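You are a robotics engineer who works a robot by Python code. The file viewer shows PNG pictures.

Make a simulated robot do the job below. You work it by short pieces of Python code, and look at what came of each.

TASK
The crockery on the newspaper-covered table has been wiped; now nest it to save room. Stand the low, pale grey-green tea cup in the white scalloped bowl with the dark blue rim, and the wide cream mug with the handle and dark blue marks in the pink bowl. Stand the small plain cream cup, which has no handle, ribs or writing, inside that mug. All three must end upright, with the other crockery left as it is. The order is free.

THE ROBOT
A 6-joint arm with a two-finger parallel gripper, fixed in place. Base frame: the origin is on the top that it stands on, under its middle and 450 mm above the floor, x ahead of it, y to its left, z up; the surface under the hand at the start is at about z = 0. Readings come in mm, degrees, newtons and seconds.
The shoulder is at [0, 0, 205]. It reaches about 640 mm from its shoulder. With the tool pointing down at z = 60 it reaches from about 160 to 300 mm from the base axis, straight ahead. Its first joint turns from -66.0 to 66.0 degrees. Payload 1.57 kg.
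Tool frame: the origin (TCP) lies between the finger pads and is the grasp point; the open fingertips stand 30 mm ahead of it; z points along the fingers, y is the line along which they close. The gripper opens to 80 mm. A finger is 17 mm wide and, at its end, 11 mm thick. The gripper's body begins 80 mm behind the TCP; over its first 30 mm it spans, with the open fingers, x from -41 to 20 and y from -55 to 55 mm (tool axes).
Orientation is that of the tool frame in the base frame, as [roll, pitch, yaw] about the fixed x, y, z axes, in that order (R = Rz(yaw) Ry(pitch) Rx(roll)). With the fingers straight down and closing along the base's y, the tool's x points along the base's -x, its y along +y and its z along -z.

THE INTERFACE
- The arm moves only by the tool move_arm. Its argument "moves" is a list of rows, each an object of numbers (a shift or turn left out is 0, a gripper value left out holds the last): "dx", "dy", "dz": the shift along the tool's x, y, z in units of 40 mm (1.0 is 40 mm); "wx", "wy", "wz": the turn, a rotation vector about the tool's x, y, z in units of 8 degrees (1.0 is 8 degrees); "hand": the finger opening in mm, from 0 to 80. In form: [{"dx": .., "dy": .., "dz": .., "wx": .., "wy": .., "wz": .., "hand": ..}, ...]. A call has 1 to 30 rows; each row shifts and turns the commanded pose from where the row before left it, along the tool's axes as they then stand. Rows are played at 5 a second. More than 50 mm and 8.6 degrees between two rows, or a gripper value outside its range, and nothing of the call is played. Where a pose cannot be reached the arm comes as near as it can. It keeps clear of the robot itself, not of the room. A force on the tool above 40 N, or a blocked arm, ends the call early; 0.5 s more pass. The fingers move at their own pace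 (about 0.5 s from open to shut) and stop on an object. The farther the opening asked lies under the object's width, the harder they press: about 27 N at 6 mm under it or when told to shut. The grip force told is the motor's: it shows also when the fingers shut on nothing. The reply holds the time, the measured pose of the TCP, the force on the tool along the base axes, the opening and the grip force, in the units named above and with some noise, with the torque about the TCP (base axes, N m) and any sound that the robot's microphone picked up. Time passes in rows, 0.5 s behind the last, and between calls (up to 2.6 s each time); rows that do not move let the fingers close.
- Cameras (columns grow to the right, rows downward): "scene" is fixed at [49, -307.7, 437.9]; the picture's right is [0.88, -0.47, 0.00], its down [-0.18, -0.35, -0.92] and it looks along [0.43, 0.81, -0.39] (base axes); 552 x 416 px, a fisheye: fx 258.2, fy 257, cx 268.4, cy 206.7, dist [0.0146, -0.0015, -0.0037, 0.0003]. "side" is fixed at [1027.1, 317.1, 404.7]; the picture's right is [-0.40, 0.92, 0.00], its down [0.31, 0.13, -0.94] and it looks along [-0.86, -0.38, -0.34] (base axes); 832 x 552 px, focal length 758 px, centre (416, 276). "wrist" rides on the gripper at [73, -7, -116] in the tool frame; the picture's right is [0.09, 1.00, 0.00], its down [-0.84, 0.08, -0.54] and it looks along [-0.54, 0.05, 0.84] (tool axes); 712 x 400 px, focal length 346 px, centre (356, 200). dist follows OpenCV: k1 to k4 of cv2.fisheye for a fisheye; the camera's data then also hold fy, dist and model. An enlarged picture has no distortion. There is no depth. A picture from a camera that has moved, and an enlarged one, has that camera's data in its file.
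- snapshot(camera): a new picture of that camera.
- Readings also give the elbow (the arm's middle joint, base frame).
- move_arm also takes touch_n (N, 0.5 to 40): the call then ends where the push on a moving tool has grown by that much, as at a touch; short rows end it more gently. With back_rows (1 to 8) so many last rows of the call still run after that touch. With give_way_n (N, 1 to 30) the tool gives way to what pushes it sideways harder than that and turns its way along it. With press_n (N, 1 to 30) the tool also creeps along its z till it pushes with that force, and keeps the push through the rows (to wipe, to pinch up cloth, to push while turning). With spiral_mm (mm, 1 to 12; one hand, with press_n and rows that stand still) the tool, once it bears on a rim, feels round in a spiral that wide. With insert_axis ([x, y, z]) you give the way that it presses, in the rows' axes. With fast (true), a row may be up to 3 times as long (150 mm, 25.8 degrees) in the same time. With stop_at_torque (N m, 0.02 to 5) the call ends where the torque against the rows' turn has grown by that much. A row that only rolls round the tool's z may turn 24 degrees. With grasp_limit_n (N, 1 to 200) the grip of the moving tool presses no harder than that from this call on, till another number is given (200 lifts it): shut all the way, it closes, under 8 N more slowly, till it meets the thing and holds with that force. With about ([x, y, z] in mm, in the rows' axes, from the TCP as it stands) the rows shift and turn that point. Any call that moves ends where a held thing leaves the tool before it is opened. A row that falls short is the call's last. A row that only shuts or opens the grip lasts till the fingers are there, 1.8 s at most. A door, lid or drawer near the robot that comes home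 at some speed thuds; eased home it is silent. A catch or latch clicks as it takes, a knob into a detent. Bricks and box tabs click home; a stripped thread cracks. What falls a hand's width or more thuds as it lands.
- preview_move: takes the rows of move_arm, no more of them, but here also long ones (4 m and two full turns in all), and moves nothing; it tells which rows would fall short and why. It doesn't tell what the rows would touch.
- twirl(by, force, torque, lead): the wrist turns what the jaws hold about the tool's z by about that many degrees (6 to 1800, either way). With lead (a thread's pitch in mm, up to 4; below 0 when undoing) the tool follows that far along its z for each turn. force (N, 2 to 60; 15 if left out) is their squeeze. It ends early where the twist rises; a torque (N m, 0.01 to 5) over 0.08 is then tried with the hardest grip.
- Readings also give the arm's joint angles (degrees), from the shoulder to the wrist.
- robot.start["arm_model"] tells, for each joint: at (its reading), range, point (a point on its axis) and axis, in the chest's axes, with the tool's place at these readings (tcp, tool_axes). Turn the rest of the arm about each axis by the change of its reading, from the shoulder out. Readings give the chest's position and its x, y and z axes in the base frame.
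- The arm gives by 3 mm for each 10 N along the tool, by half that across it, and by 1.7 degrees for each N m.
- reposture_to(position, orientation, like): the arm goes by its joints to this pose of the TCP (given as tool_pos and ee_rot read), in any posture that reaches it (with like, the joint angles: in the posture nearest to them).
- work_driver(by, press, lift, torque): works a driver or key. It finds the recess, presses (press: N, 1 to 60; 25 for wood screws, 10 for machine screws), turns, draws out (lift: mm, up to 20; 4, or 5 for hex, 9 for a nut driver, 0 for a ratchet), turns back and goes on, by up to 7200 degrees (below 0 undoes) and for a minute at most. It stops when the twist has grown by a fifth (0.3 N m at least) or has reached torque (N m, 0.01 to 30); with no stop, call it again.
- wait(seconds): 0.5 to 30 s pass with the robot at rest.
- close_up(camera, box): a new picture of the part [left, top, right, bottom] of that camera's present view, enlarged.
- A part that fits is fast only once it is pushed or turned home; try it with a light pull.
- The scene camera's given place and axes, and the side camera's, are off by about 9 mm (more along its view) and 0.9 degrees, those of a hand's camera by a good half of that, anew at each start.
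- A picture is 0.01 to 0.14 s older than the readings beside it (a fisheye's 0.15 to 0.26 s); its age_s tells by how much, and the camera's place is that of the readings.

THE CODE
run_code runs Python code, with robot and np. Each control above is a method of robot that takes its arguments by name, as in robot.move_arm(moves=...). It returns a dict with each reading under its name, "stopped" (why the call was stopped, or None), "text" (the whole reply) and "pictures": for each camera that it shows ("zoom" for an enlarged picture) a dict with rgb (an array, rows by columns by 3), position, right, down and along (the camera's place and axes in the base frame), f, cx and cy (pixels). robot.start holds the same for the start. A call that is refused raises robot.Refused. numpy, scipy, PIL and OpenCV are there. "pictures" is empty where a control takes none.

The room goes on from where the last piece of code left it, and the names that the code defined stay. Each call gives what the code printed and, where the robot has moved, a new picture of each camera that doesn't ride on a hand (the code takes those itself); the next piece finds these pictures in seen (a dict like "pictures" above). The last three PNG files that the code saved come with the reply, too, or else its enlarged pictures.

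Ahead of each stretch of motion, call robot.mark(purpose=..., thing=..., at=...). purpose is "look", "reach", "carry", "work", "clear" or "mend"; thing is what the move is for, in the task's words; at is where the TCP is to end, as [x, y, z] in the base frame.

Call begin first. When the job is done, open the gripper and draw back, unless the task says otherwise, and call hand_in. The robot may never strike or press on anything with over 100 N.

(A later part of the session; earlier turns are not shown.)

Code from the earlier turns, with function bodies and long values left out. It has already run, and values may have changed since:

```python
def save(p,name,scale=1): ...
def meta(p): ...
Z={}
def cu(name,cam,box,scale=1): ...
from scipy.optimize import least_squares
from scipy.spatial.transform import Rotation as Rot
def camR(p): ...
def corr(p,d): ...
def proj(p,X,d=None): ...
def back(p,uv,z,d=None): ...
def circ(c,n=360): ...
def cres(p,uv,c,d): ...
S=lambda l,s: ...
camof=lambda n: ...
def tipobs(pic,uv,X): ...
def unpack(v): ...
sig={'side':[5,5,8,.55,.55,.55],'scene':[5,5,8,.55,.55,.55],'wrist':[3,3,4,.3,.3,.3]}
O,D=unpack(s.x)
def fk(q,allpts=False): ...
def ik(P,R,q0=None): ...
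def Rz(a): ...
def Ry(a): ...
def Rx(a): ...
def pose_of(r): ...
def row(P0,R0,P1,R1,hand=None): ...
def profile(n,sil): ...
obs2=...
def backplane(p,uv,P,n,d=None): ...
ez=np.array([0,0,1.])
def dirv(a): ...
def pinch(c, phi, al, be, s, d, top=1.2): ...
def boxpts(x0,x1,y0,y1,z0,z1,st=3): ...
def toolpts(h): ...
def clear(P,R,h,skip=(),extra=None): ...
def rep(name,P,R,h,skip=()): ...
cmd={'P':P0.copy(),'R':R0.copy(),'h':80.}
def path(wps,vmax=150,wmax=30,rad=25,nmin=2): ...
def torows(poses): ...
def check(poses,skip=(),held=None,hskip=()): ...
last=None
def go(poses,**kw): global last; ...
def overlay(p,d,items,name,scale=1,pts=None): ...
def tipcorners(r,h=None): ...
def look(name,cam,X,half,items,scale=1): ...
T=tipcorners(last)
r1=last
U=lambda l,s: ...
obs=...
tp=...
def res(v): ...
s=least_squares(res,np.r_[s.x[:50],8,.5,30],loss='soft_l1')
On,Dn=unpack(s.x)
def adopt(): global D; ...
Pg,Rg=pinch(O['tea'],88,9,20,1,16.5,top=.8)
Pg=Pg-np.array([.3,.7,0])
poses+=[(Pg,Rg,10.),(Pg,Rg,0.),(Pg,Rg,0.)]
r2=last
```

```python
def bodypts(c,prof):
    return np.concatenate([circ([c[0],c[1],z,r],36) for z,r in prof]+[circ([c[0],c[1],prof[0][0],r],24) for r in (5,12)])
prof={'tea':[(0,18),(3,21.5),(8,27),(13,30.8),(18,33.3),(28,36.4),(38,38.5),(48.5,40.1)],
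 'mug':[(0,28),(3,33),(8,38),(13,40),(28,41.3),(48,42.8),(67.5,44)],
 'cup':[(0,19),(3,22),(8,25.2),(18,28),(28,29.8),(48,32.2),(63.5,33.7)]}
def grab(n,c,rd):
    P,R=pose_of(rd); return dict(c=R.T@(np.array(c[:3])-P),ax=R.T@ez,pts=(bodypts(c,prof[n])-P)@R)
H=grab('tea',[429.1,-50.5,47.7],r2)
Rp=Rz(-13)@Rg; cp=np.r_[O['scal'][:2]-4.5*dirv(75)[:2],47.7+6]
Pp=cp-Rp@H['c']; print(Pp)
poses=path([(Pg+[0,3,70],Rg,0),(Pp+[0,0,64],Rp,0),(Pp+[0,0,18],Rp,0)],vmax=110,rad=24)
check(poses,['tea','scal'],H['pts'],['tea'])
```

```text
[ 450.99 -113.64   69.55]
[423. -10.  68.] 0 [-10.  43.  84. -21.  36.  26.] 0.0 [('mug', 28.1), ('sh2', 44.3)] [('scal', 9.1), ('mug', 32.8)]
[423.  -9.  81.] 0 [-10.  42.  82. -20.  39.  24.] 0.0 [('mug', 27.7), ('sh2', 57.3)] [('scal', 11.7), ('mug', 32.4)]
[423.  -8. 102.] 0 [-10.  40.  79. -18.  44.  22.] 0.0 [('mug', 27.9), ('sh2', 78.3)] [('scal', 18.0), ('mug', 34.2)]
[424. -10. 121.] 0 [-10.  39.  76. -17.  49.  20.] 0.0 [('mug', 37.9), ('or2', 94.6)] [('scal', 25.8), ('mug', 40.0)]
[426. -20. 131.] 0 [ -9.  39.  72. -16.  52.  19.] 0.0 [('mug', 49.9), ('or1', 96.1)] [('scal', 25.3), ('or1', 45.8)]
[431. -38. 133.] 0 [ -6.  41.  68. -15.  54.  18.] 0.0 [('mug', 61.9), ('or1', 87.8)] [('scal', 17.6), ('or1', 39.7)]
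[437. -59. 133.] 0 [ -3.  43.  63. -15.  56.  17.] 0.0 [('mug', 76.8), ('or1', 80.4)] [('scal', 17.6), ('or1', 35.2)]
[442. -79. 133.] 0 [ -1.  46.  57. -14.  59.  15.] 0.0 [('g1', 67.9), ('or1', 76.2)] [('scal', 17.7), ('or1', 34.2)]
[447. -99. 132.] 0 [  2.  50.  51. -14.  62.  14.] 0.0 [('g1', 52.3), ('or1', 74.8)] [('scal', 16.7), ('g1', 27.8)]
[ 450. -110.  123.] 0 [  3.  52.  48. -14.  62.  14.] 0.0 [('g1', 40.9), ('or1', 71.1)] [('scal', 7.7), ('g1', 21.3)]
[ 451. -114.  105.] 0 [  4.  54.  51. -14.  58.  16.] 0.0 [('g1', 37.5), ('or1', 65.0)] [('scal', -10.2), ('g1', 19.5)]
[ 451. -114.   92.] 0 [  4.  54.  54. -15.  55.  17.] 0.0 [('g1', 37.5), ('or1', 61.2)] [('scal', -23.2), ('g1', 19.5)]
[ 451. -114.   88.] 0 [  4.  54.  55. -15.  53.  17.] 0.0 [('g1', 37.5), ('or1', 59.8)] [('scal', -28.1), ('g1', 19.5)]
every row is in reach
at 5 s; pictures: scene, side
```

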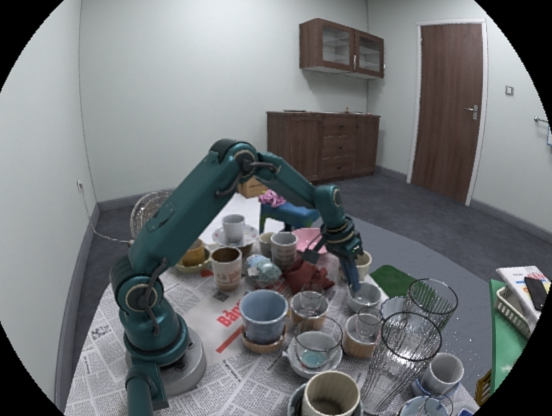

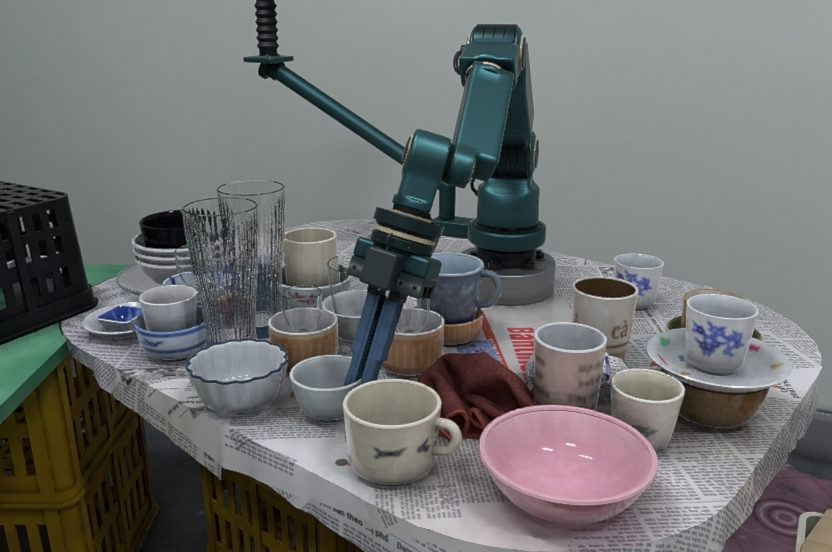

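```python
def heldcirc(H,rd,r):
    P,R=pose_of(rd); c=P+R@H['c']; a=R@H['ax']; e1=np.cross(a,[0,1,0]); e1/=np.linalg.norm(e1); e2=np.cross(a,e1)
    t=np.linspace(0,2*np.pi,72,endpoint=False); return c+r*(np.outer(np.cos(t),e1)+np.outer(np.sin(t),e2))
robot.mark(purpose='carry',thing='pale grey-green tea cup',at=Pp.round(0).tolist())
r=go(poses); r3=last
hc=heldcirc(H,r3,O['tea'][3])
Z['w3']=robot.snapshot(camera='wrist')['pictures']['wrist']
overlay(Z['w3'],D['wrist'],[hc,O['scal']],'w3.png',2)
look('s_3','side',O['scal'][:3],70,[hc,O['scal']],1.5);
```

```text
time_s: 8.5
tool_pos: [451.2, -114.0, 87.0]
ee_rot: [-170.2, 19.7, 168.2]
wrist_force: [-0.4, 0.2, -1.5]
ft_torque: [0.06, -0.02, -0.02]
width: 4.4
grasp_force: 27.0
joint angles: [3.6, 55.2, 0.0, 53.5, -15.6, 54.3, 17.1]
elbow: [198.3, -13.7, 312.4]
joints allow a turn about the tool's z of: [150.0, -190.0]
chest position: [-0.2, 0.4, 204.6]
chest axes: [[1.0, 0.0, 0.0], [0.0, 1.0, 0.0], [0.0, 0.0, 1.0]]
pos err [ 0.21 -0.36 -0.55] rot err [-0.21  0.09 -0.14]
at 8 s; pictures: scene, side, w3.png, s_3.png
```

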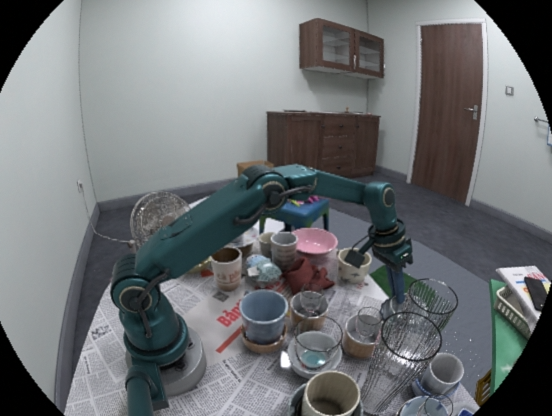

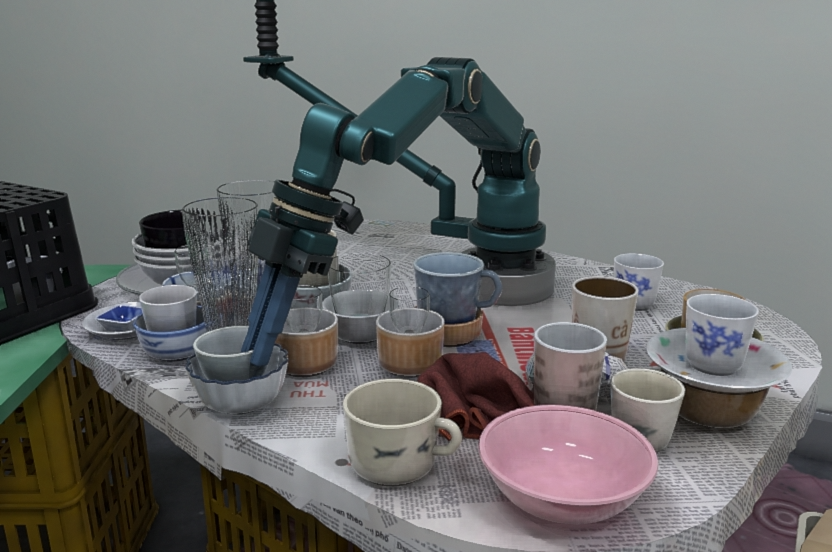

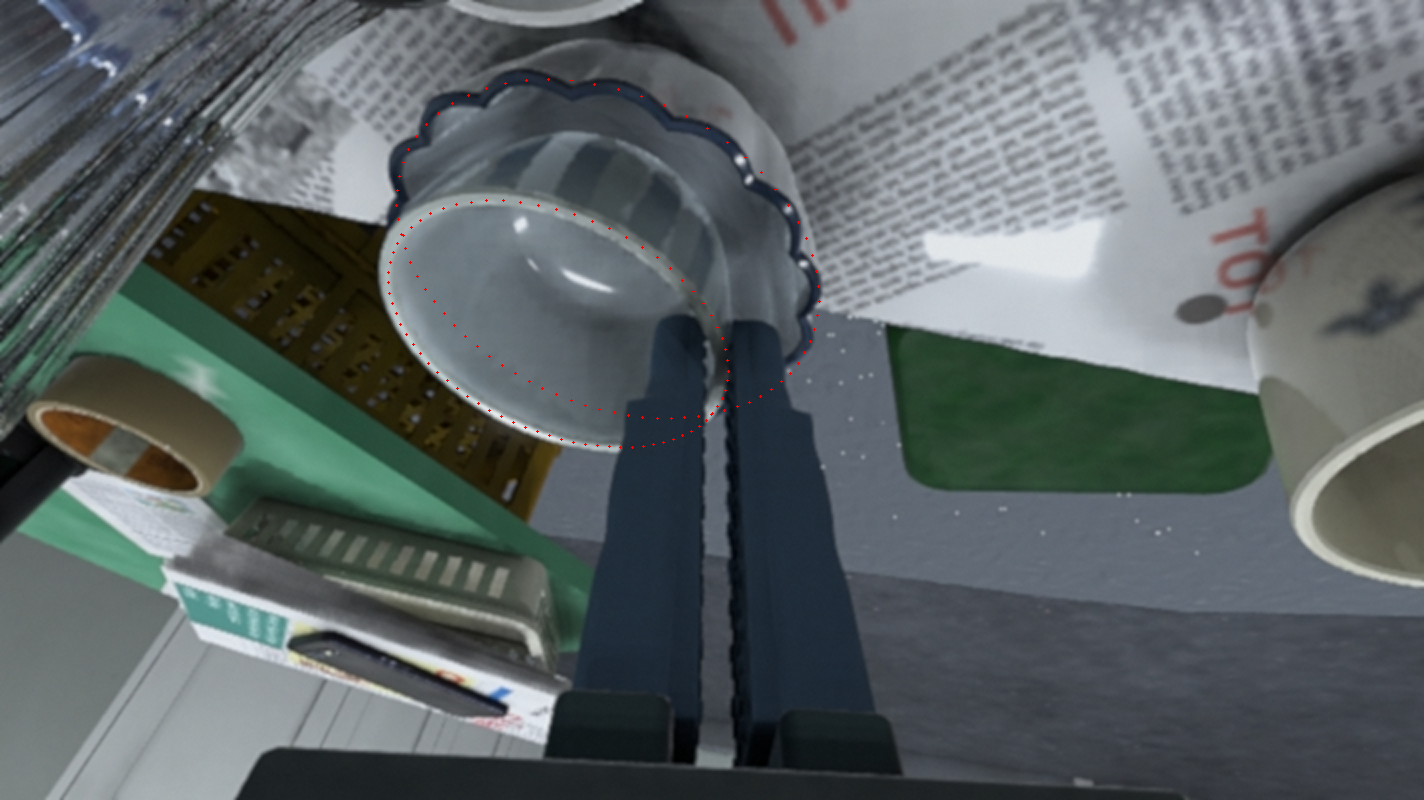

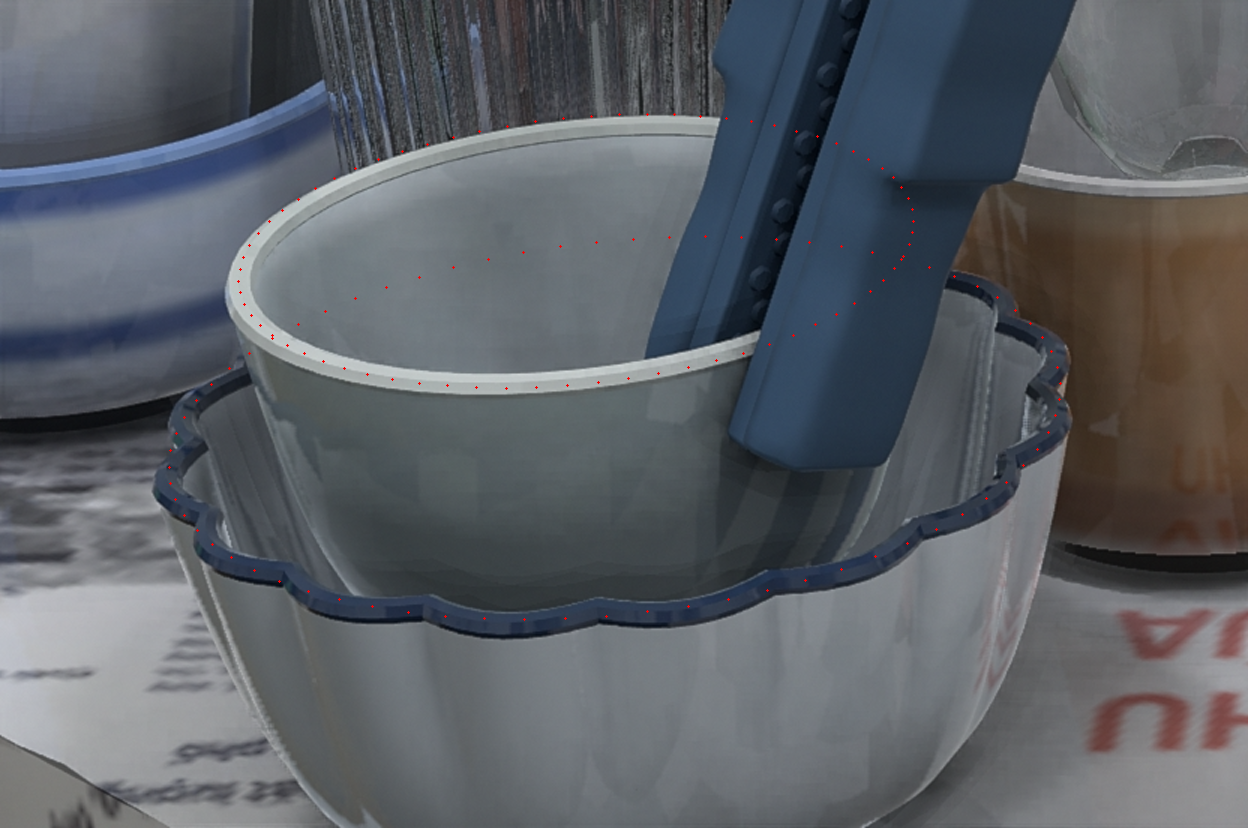

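```python
P,R=pose_of(r3); X=toolpts(r3['width'])@R.T+P; X=X[X[:,2]<51+18]
print('finger max radius from bowl centre',np.hypot(*(X[:,:2]-O['scal'][:2]).T).max())
poses=[(Pp+[0,0,dz],Rp,0.) for dz in (14,9.5,5.5,3,1.5,0,-1.3,-2.6)]
r=go(poses,touch_n=2.0); r4=last; print(r['stopped'])
hc=heldcirc(H,r4,O['tea'][3])
Z['w4']=robot.snapshot(camera='wrist')['pictures']['wrist']
overlay(Z['w4'],D['wrist'],[hc,O['scal']],'w4.png',2)
look('s_4','side',O['scal'][:3],70,[hc,O['scal']],1.5);
```

```text
finger max radius from bowl centre 46.375327679987905
time_s: 10.4
tool_pos: [452.9, -113.7, 72.4]
ee_rot: [-170.0, 19.6, 168.4]
wrist_force: [-0.2, 1.6, -0.2]
ft_torque: [0.05, 0.0, -0.01]
width: 4.4
grasp_force: 26.8
joint angles: [3.6, 56.4, 0.0, 55.9, -16.4, 50.8, 18.4]
elbow: [200.9, -13.5, 310.8]
joints allow a turn about the tool's z of: [150.0, -190.0]
chest position: [-0.2, 0.4, 204.6]
chest axes: [[1.0, 0.0, 0.0], [0.0, 1.0, 0.0], [0.0, 0.0, 1.0]]
stopped in row 7: the force on the tool changed by as much as was asked; the commanded pose now lies on the row's line, as far along as the tool got
pos err [ 1.91 -0.06  5.45] rot err [-0.37  0.22 -0.  ]
stopped in row 7: the force on the tool changed by as much as was asked; the commanded pose now lies on the row's line, as far along as the tool got
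at 10 s; pictures: scene, side, w4.png, s_4.png
```

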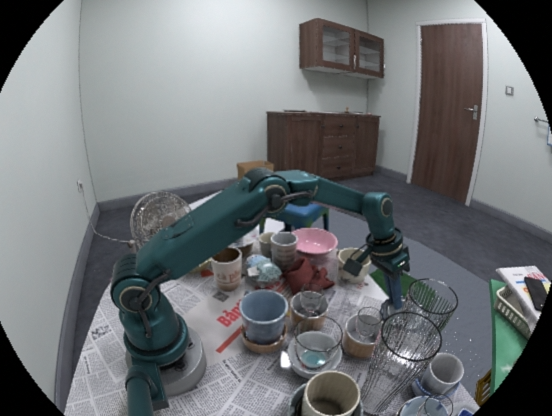

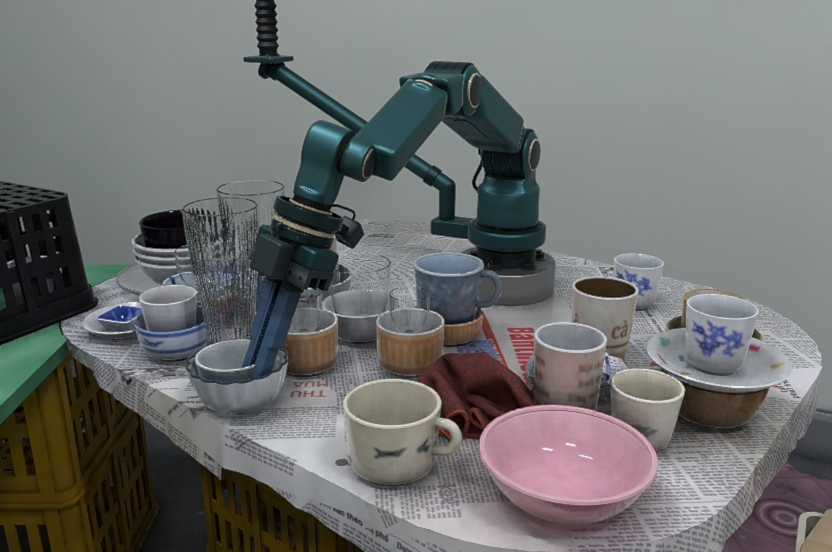

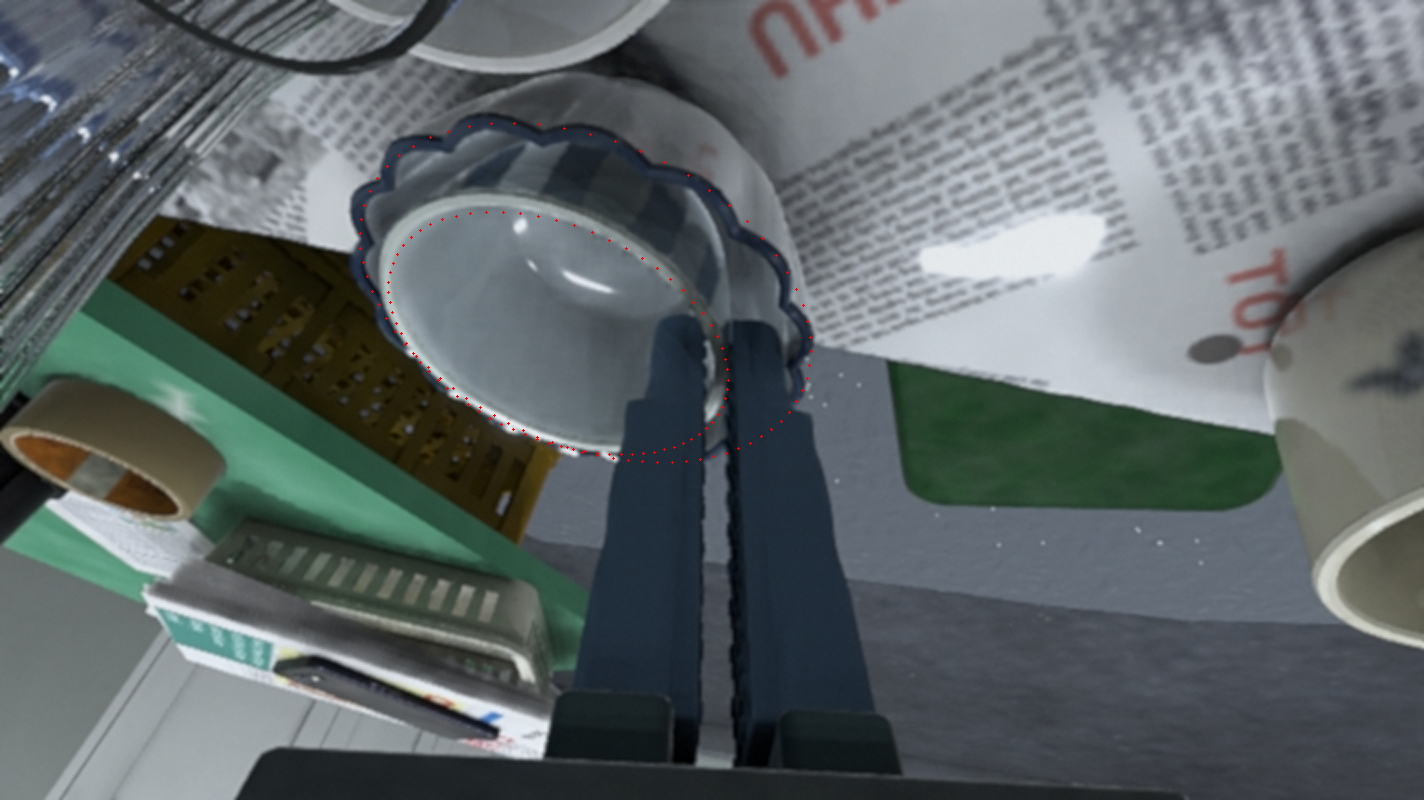

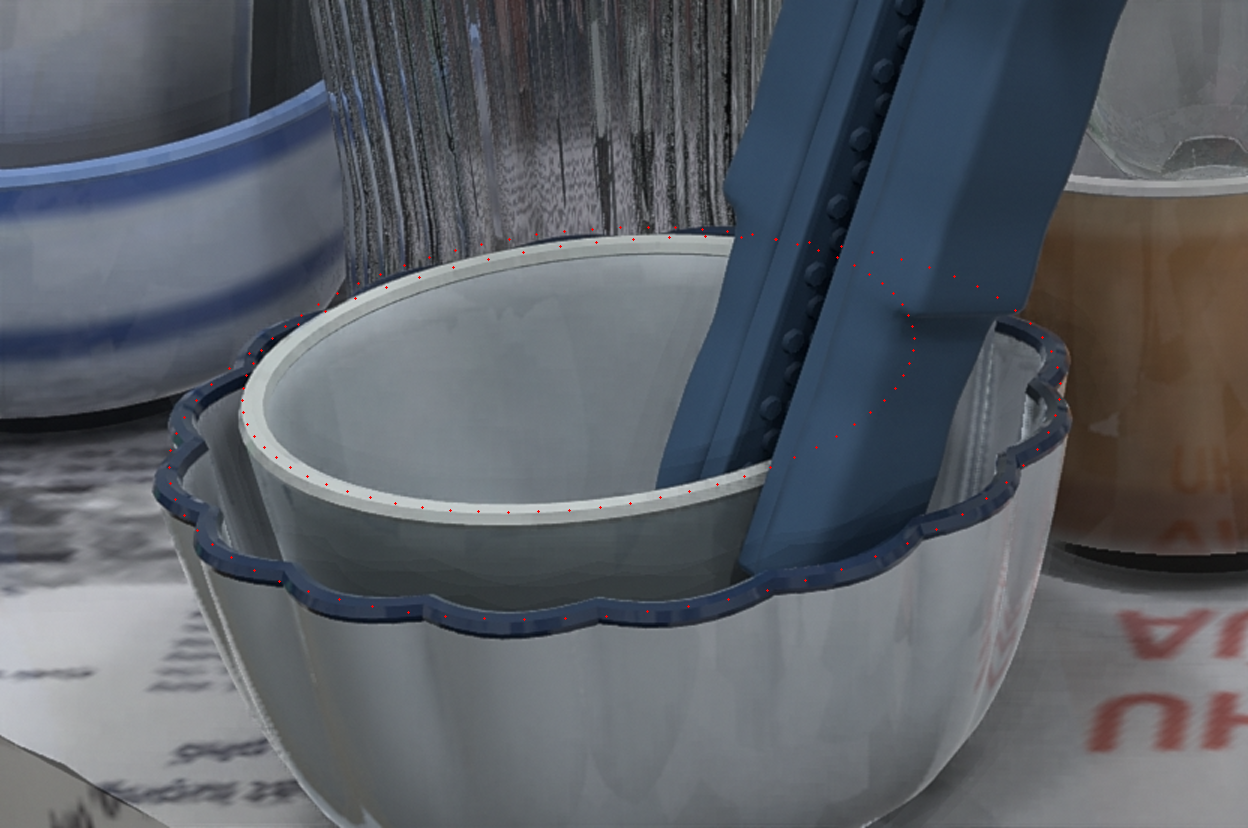

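```python
cmd.update(P=np.array([Pp[0],Pp[1],72.2]),R=Rp.copy(),h=0.)
Pr=cmd['P']-0.5*Rp[:,1]
rel=[(Pr,Rp,9.),(Pr,Rp,9.)]
Pm,Rm=pinch(O['mug'],-95,4,29,-1,27,top=.8)
prem=Pm-Rm[:,2]*48
sv=dict(cmd); cmd.update(P=Pr,h=9.)
out=path([(Pr-Rp[:,2]*24,Rp,9)],vmax=70); cmd.update(sv)
cmd.update(P=Pr,h=9.)
tr=path([(Pr-Rp[:,2]*32,Rp,9),(Pr-Rp[:,2]*55,Rp,12),(prem-Rm[:,2]*18,Rm,26),(prem,Rm,26)],vmax=120,rad=18); cmd.update(sv)
poses=rel+tr
O['tea_old']=O.pop('tea'); teaold=O.pop('tea_old')
check(poses)
```

```text
[ 451. -114.   72.] 9 [  4.  56.  57. -16.  50.  18.] 0.0 [('scal', -11.7), ('g1', 37.0)] 
[ 451. -114.   72.] 9 [  4.  56.  57. -16.  50.  18.] 0.0 [('scal', -11.7), ('g1', 37.0)] 
[ 449. -113.   77.] 9 [  4.  54.  58. -16.  50.  18.] 0.0 [('scal', -7.2), ('g1', 37.8)] 
[ 445. -109.   91.] 9 [  3.  52.  59. -16.  52.  18.] 0.0 [('scal', 5.9), ('g1', 39.9)] 
[ 438. -103.  113.] 11 [  2.  48.  61. -15.  54.  18.] 0.0 [('scal', 27.6), ('g1', 44.4)] 
[436. -88. 124.] 14 [  1.  44.  64. -14.  53.  18.] 0.0 [('scal', 41.4), ('g1', 56.8)] 
[439. -65. 125.] 17 [ -1.  41.  69. -12.  49.  18.] 0.0 [('scal', 45.1), ('mug', 68.9)] 
[441. -41. 126.] 20 [ -3.  39.  73. -10.  44.  18.] 0.0 [('mug', 47.1), ('scal', 55.5)] 
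[443. -17. 127.] 23 [-5. 38. 76. -7. 40. 18.] 0.0 [('mug', 32.4), ('scal', 72.4)] 
[447.   3. 125.] 25 [-7. 37. 78. -5. 36. 17.] 0.0 [('mug', 27.4), ('sh2', 80.2)] 
[452.   9. 118.] 26 [-8. 39. 78. -5. 34. 17.] 0.0 [('mug', 20.0), ('sh2', 71.1)] 
[455.   9. 113.] 26 [-7. 40. 77. -5. 34. 17.] 0.0 [('mug', 15.2), ('sh2', 66.3)] 
every row is in reach
at 10 s; pictures: scene, side
```

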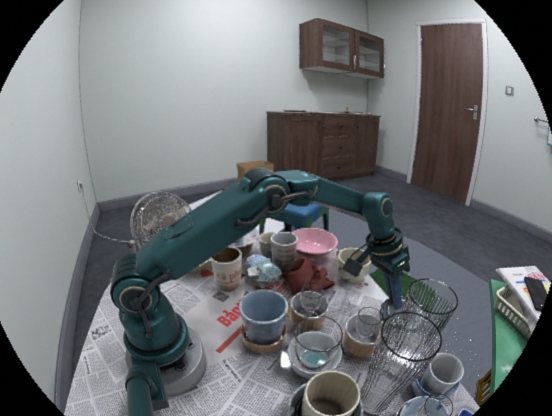

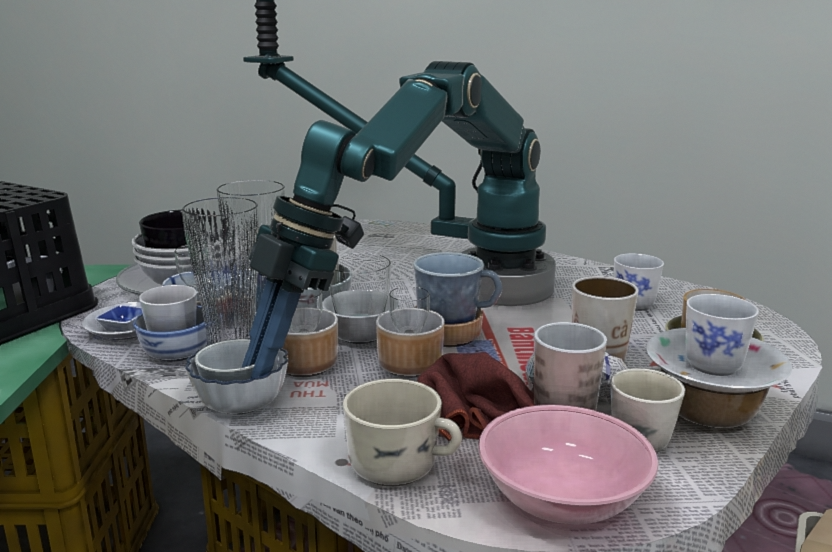

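```python
cmd.update(P=Pr,h=9.); out=path([(Pr-Rp[:,2]*42,Rp,9)],vmax=80); cmd.update(sv)
robot.mark(purpose='clear',thing='pale grey-green tea cup',at=out[-1][0].round(0).tolist())
r=go(rel+out); r5=last
Z['w5']=robot.snapshot(camera='wrist')['pictures']['wrist']; save(Z['w5'],'w5.png',1.5)
if not r['stopped']:
    poses=path([(cmd['P']+[2,45,14],Rot.from_matrix([Rp,Rm]).mean([.6,.4]).as_matrix(),15),(prem-Rm[:,2]*14,Rm,26),(prem,Rm,26)],vmax=130,rad=18)
    robot.mark(purpose='reach',thing='wide cream mug',at=Pm.round(0).tolist())
    r=go(poses); r6=last
    Z['w6']=robot.snapshot(camera='wrist')['pictures']['wrist']
    overlay(Z['w6'],D['wrist'],[O['mug'],O['pink'],O['scal']],'w6.png',2)
    look('s_6','side',O['scal'][:3],70,[O['scal']],1);
```

```text
time_s: 12.5
tool_pos: [439.2, -104.8, 111.7]
ee_rot: [-170.5, 19.8, 168.1]
wrist_force: [0.5, 0.4, 0.4]
ft_torque: [0.0, 0.02, -0.01]
width: 8.7
grasp_force: 0.0
joint angles: [2.5, 48.2, 0.0, 60.2, -15.4, 54.6, 18.2]
elbow: [185.2, -5.7, 336.2]
joints allow a turn about the tool's z of: [150.0, -190.0]
chest position: [-0.2, 0.4, 204.6]
chest axes: [[1.0, 0.0, 0.0], [0.0, 1.0, 0.0], [0.0, 0.0, 1.0]]
pos err [ 0.62 -0.36  0.44] rot err [ 0.05 -0.07 -0.14]
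time_s: 14.9
tool_pos: [455.5, 9.2, 113.5]
ee_rot: [175.4, 28.9, 172.7]
wrist_force: [-1.3, 0.9, 0.4]
ft_torque: [-0.01, 0.04, -0.01]
width: 25.9
grasp_force: 0.0
joint angles: [-7.5, 40.1, 0.0, 76.9, -4.9, 33.8, 16.9]
elbow: [165.6, 22.6, 363.1]
joints allow a turn about the tool's z of: [150.0, -190.0]
chest position: [-0.2, 0.4, 204.6]
chest axes: [[1.0, 0.0, 0.0], [0.0, 1.0, 0.0], [0.0, 0.0, 1.0]]
pos err [ 0.7  -0.18  0.72] rot err [ 0.03  0.02 -0.07]
at 15 s; pictures: scene, side, w5.png, w6.png, s_6.png
```

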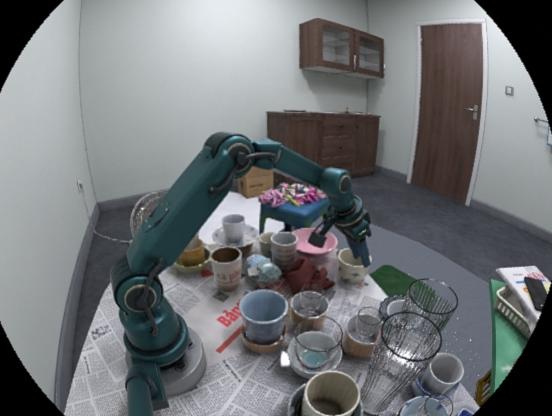

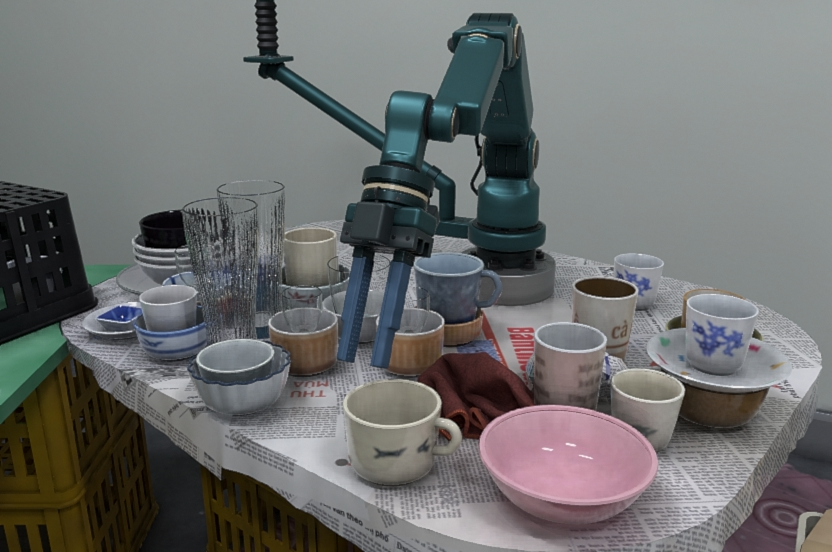

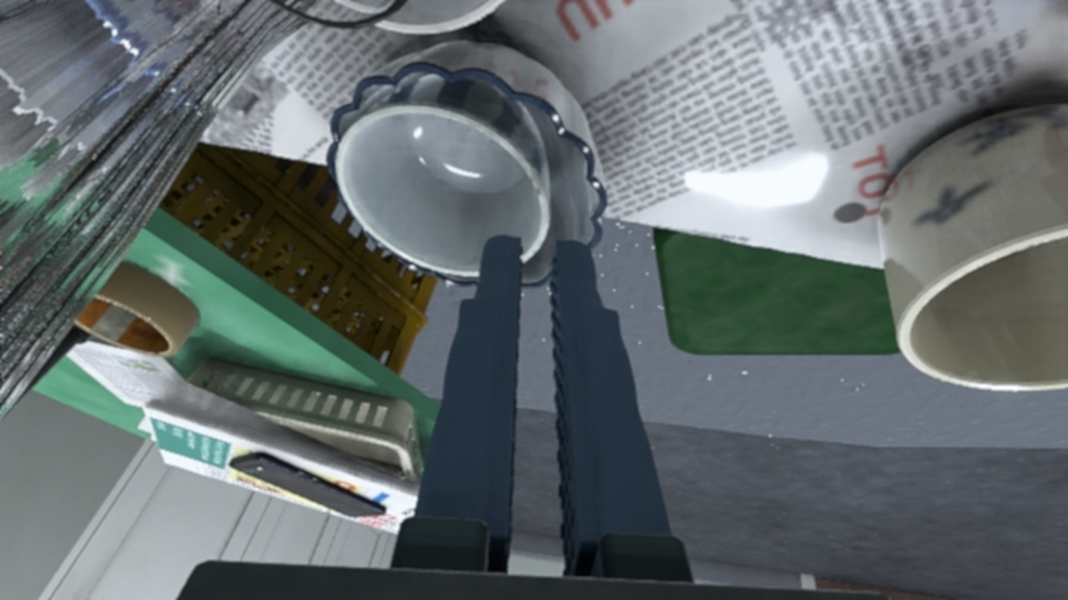

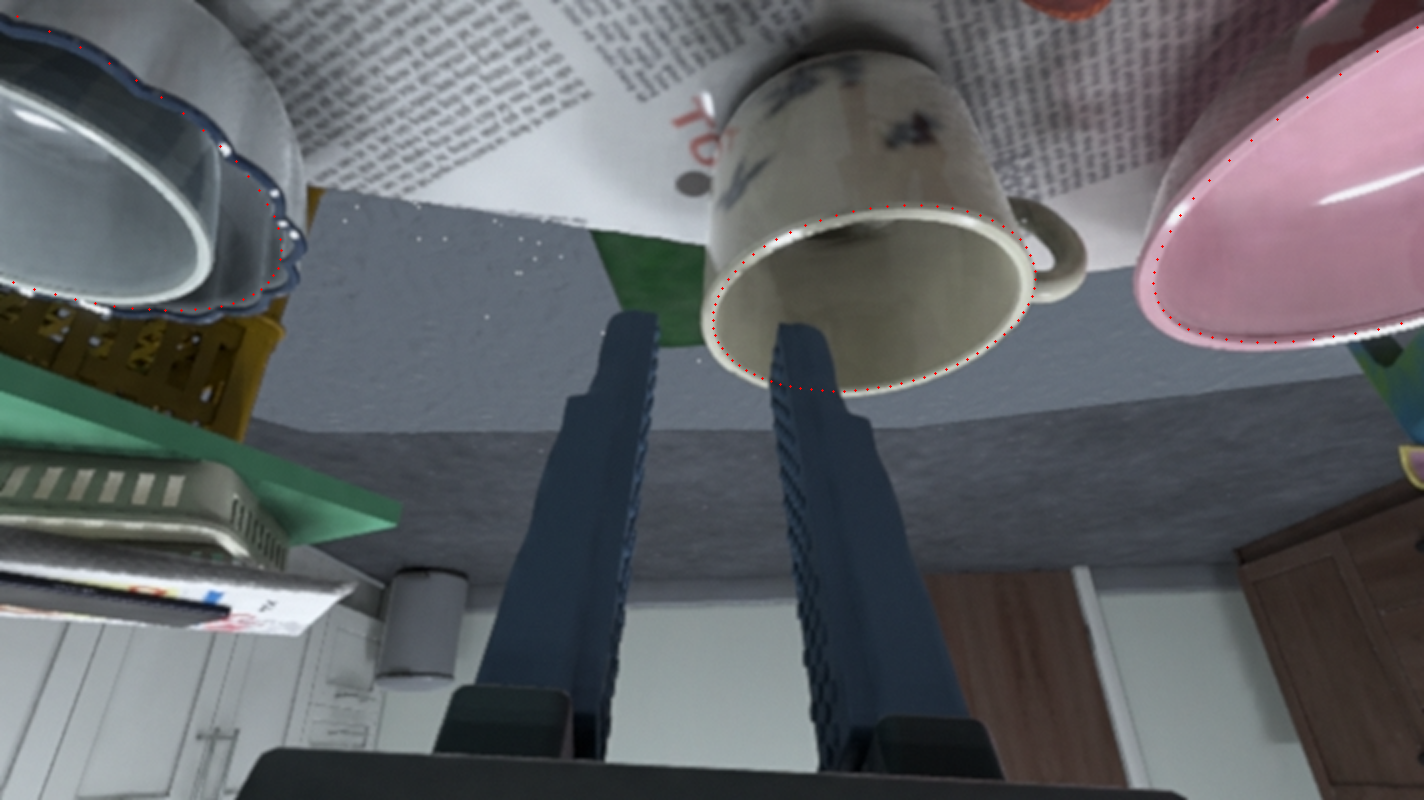

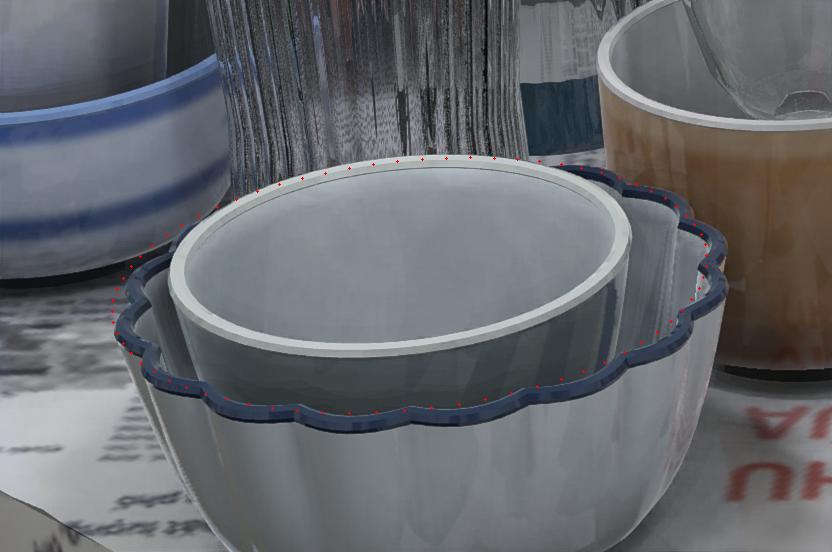

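```python
def fitrim(ob,c0,fixr=None,tilt=False):
    def pts(v):
        r=fixr if fixr else v[3]; a=np.array([v[4],v[5],1.]) if tilt else ez; a=a/np.linalg.norm(a); return v[:3],a,r
    def f(v):
        c,a,r=pts(v); o=[]
        for p,uv in ob:
            uv=np.array(uv,float); d=D[camof(p)]
            g=lambda u:np.linalg.norm(backplane(Z[p],u,c,a,d)-c,axis=1)-r
            e=g(uv); gr=np.hypot(g(uv+[.5,0])-e,g(uv+[0,.5])-e)*2
            o.append(e/gr*np.linalg.norm(c-Z[p]['position'])/Z[p]['f'])
        return np.concatenate(o+[[(v[3]-c0[3])*1e-3,v[4]*1e-2,v[5]*1e-2]])
    s_=least_squares(f,np.r_[c0[:4],0,0]); c,a,r=pts(s_.x)
    print('centre',c,'r',round(r,2),'tilt deg',np.degrees(a[:2]),'rms',np.std(s_.fun).round(2)); return np.r_[c,r],a
fitrim([('s_6',[(177,275),(200,230),(290,182),(440,161),(550,172),(610,205),(624,235),(590,282),(500,327),(370,350),(260,339),(195,308)]),
 ('w5',U([(338,165),(360,122),(420,106),(490,128),(535,175),(547,215),(535,248),(460,275),(390,250),(350,205)],1.5)),
 ('w6',U([(10,88),(90,128),(170,190),(205,250),(185,290),(120,303),(40,292)],2))],[448,-153,56,38.5],fixr=38.53,tilt=True)
fitrim([('s_6',[(120,330),(137,275),(190,230),(600,177),(680,200),(717,245),(715,295),(660,350),(570,390),(470,415),(350,423),(240,410),(160,380)]),
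 ('w5',U([(331,160),(340,110),(400,72),(470,72),(530,100),(580,150),(602,200),(595,240),(540,284),(470,283),(380,250)],1.5))],O['scal'],fixr=51.17)
print('before',O['scal'])
for h,PP in((4.4,np.array([451,-113.7,72.3])),(9,Pr)):
    X=np.array([[x,h/2+11,z] for x in(-8.5,8.5) for z in(29,24,19)])@Rp.T+PP
    print(h,np.c_[np.hypot(*(X[:,:2]-O['scal'][:2]).T),X[:,2]].T)
cm,_=fitrim([('w6',U([(707,320),(730,272),(800,232),(900,213),(980,222),(1022,255),(1027,290),(990,345),(900,388),(850,394),(760,385),(720,358)],2)),obs[3][1:],obs[5][1:]],O['mug'],fixr=42.21); print(O['mug'])
T=tipcorners(r6); look('s_6b','side',T.mean(0)-[0,0,15],70,[T,O['mug']],1.5);
```

```text
centre [ 448.65 -152.59   55.66] r 38.53 tilt deg [-0.84  0.57] rms 0.59
centre [ 451.48 -146.19   50.99] r 51.17 tilt deg [0. 0.] rms 0.86
before [ 448.91 -149.44   50.52   51.17]
4.4 [[45.56 45.91 46.34 43.71 44.67 45.69]
 [46.19 50.83 55.47 40.45 45.09 49.73]]
9 [[47.34 47.7  48.14 45.53 46.48 47.5 ]
 [45.81 50.45 55.09 40.07 44.71 49.35]]
centre [489.31  50.01  67.06] r 42.21 tilt deg [0. 0.] rms 0.8
[488.86  50.62  66.75  42.21]
at 15 s; pictures: s_6b.png
```

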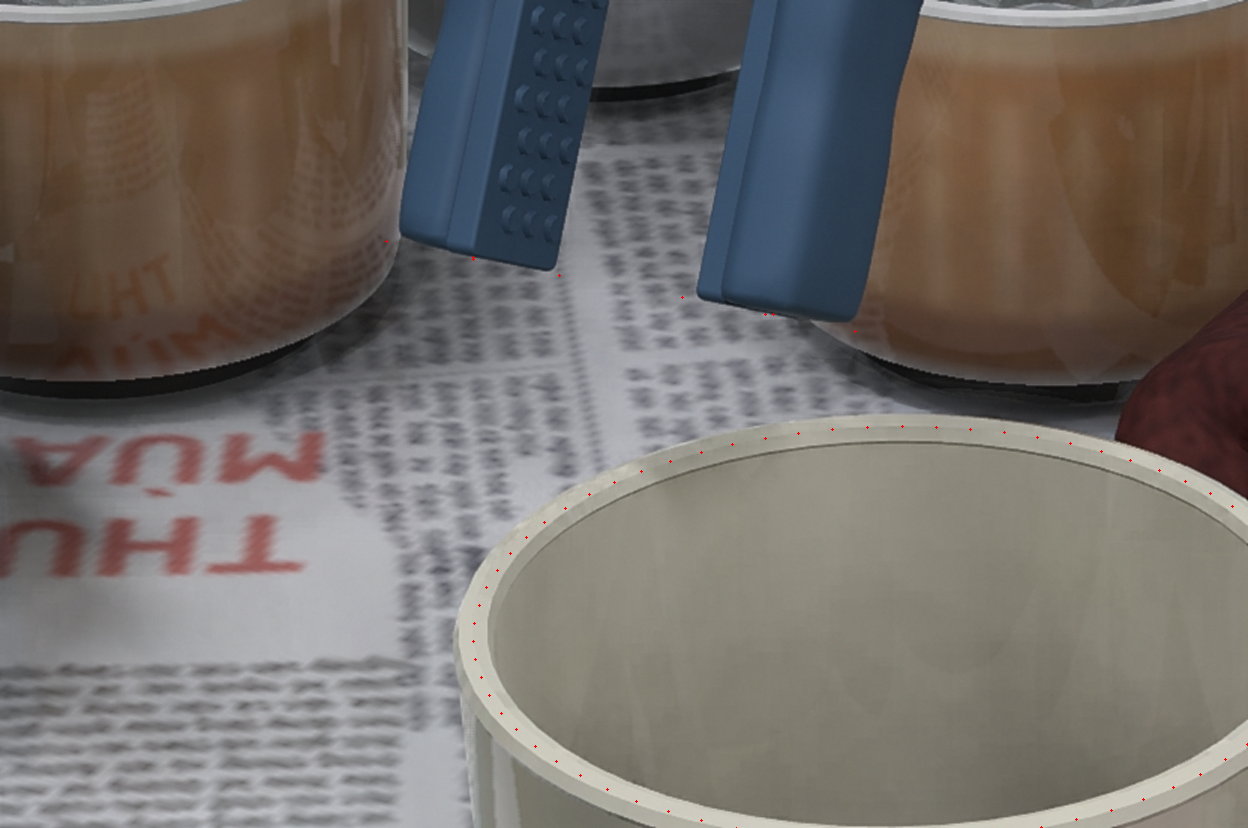

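```python
O['scal']=np.array([451.5,-146.2,56,51.2])
Pm,Rm=pinch(np.r_[489.2,50.0,66.9,42.21],-95,4,29,-1,27,top=.8)
poses=path([(Pm-Rm[:,2]*25,Rm,25),(Pm,Rm,22)],vmax=75,rad=10)
poses+=[(Pm,Rm,12.),(Pm,Rm,0.),(Pm,Rm,0.)]
print([clear(p,r_,h,['mug'])[0] for p,r_,h in poses])
r=go(poses); r7=last
Z['w7']=robot.snapshot(camera='wrist')['pictures']['wrist']
overlay(Z['w7'],D['wrist'],[O['mug'],O['pink']],'w7.png',2)
look('s_7','side',O['mug'][:3]-[0,0,25],90,[O['mug']],1.5);
```

```text
[('sh2', 63.7), ('sh2', 56.8), ('sh2', 45.5), ('sh2', 35.0), ('sh2', 29.4), ('sh2', 27.6), ('sh2', 27.6), ('sh2', 27.6), ('sh2', 27.6)]
time_s: 17.4
tool_pos: [479.8, 8.7, 72.6]
ee_rot: [175.2, 29.0, 172.4]
wrist_force: [0.1, -0.1, 1.3]
mean force: [0.4, -0.18, 1.43]
ft_torque: [0.14, -0.04, -0.05]
width: 5.8
grasp_force: 27.1
joint angles: [-6.8, 50.9, 0.0, 68.5, -4.1, 31.4, 16.0]
elbow: [185.1, 24.8, 331.7]
joints allow a turn about the tool's z of: [150.0, -190.0]
chest position: [-0.2, 0.4, 204.6]
chest axes: [[1.0, 0.0, 0.0], [0.0, 1.0, 0.0], [0.0, 0.0, 1.0]]
pos err [ 1.22 -0.95  1.55] rot err [ 0.19 -0.1  -0.27]
at 17 s; pictures: scene, side, w7.png, s_7.png
```

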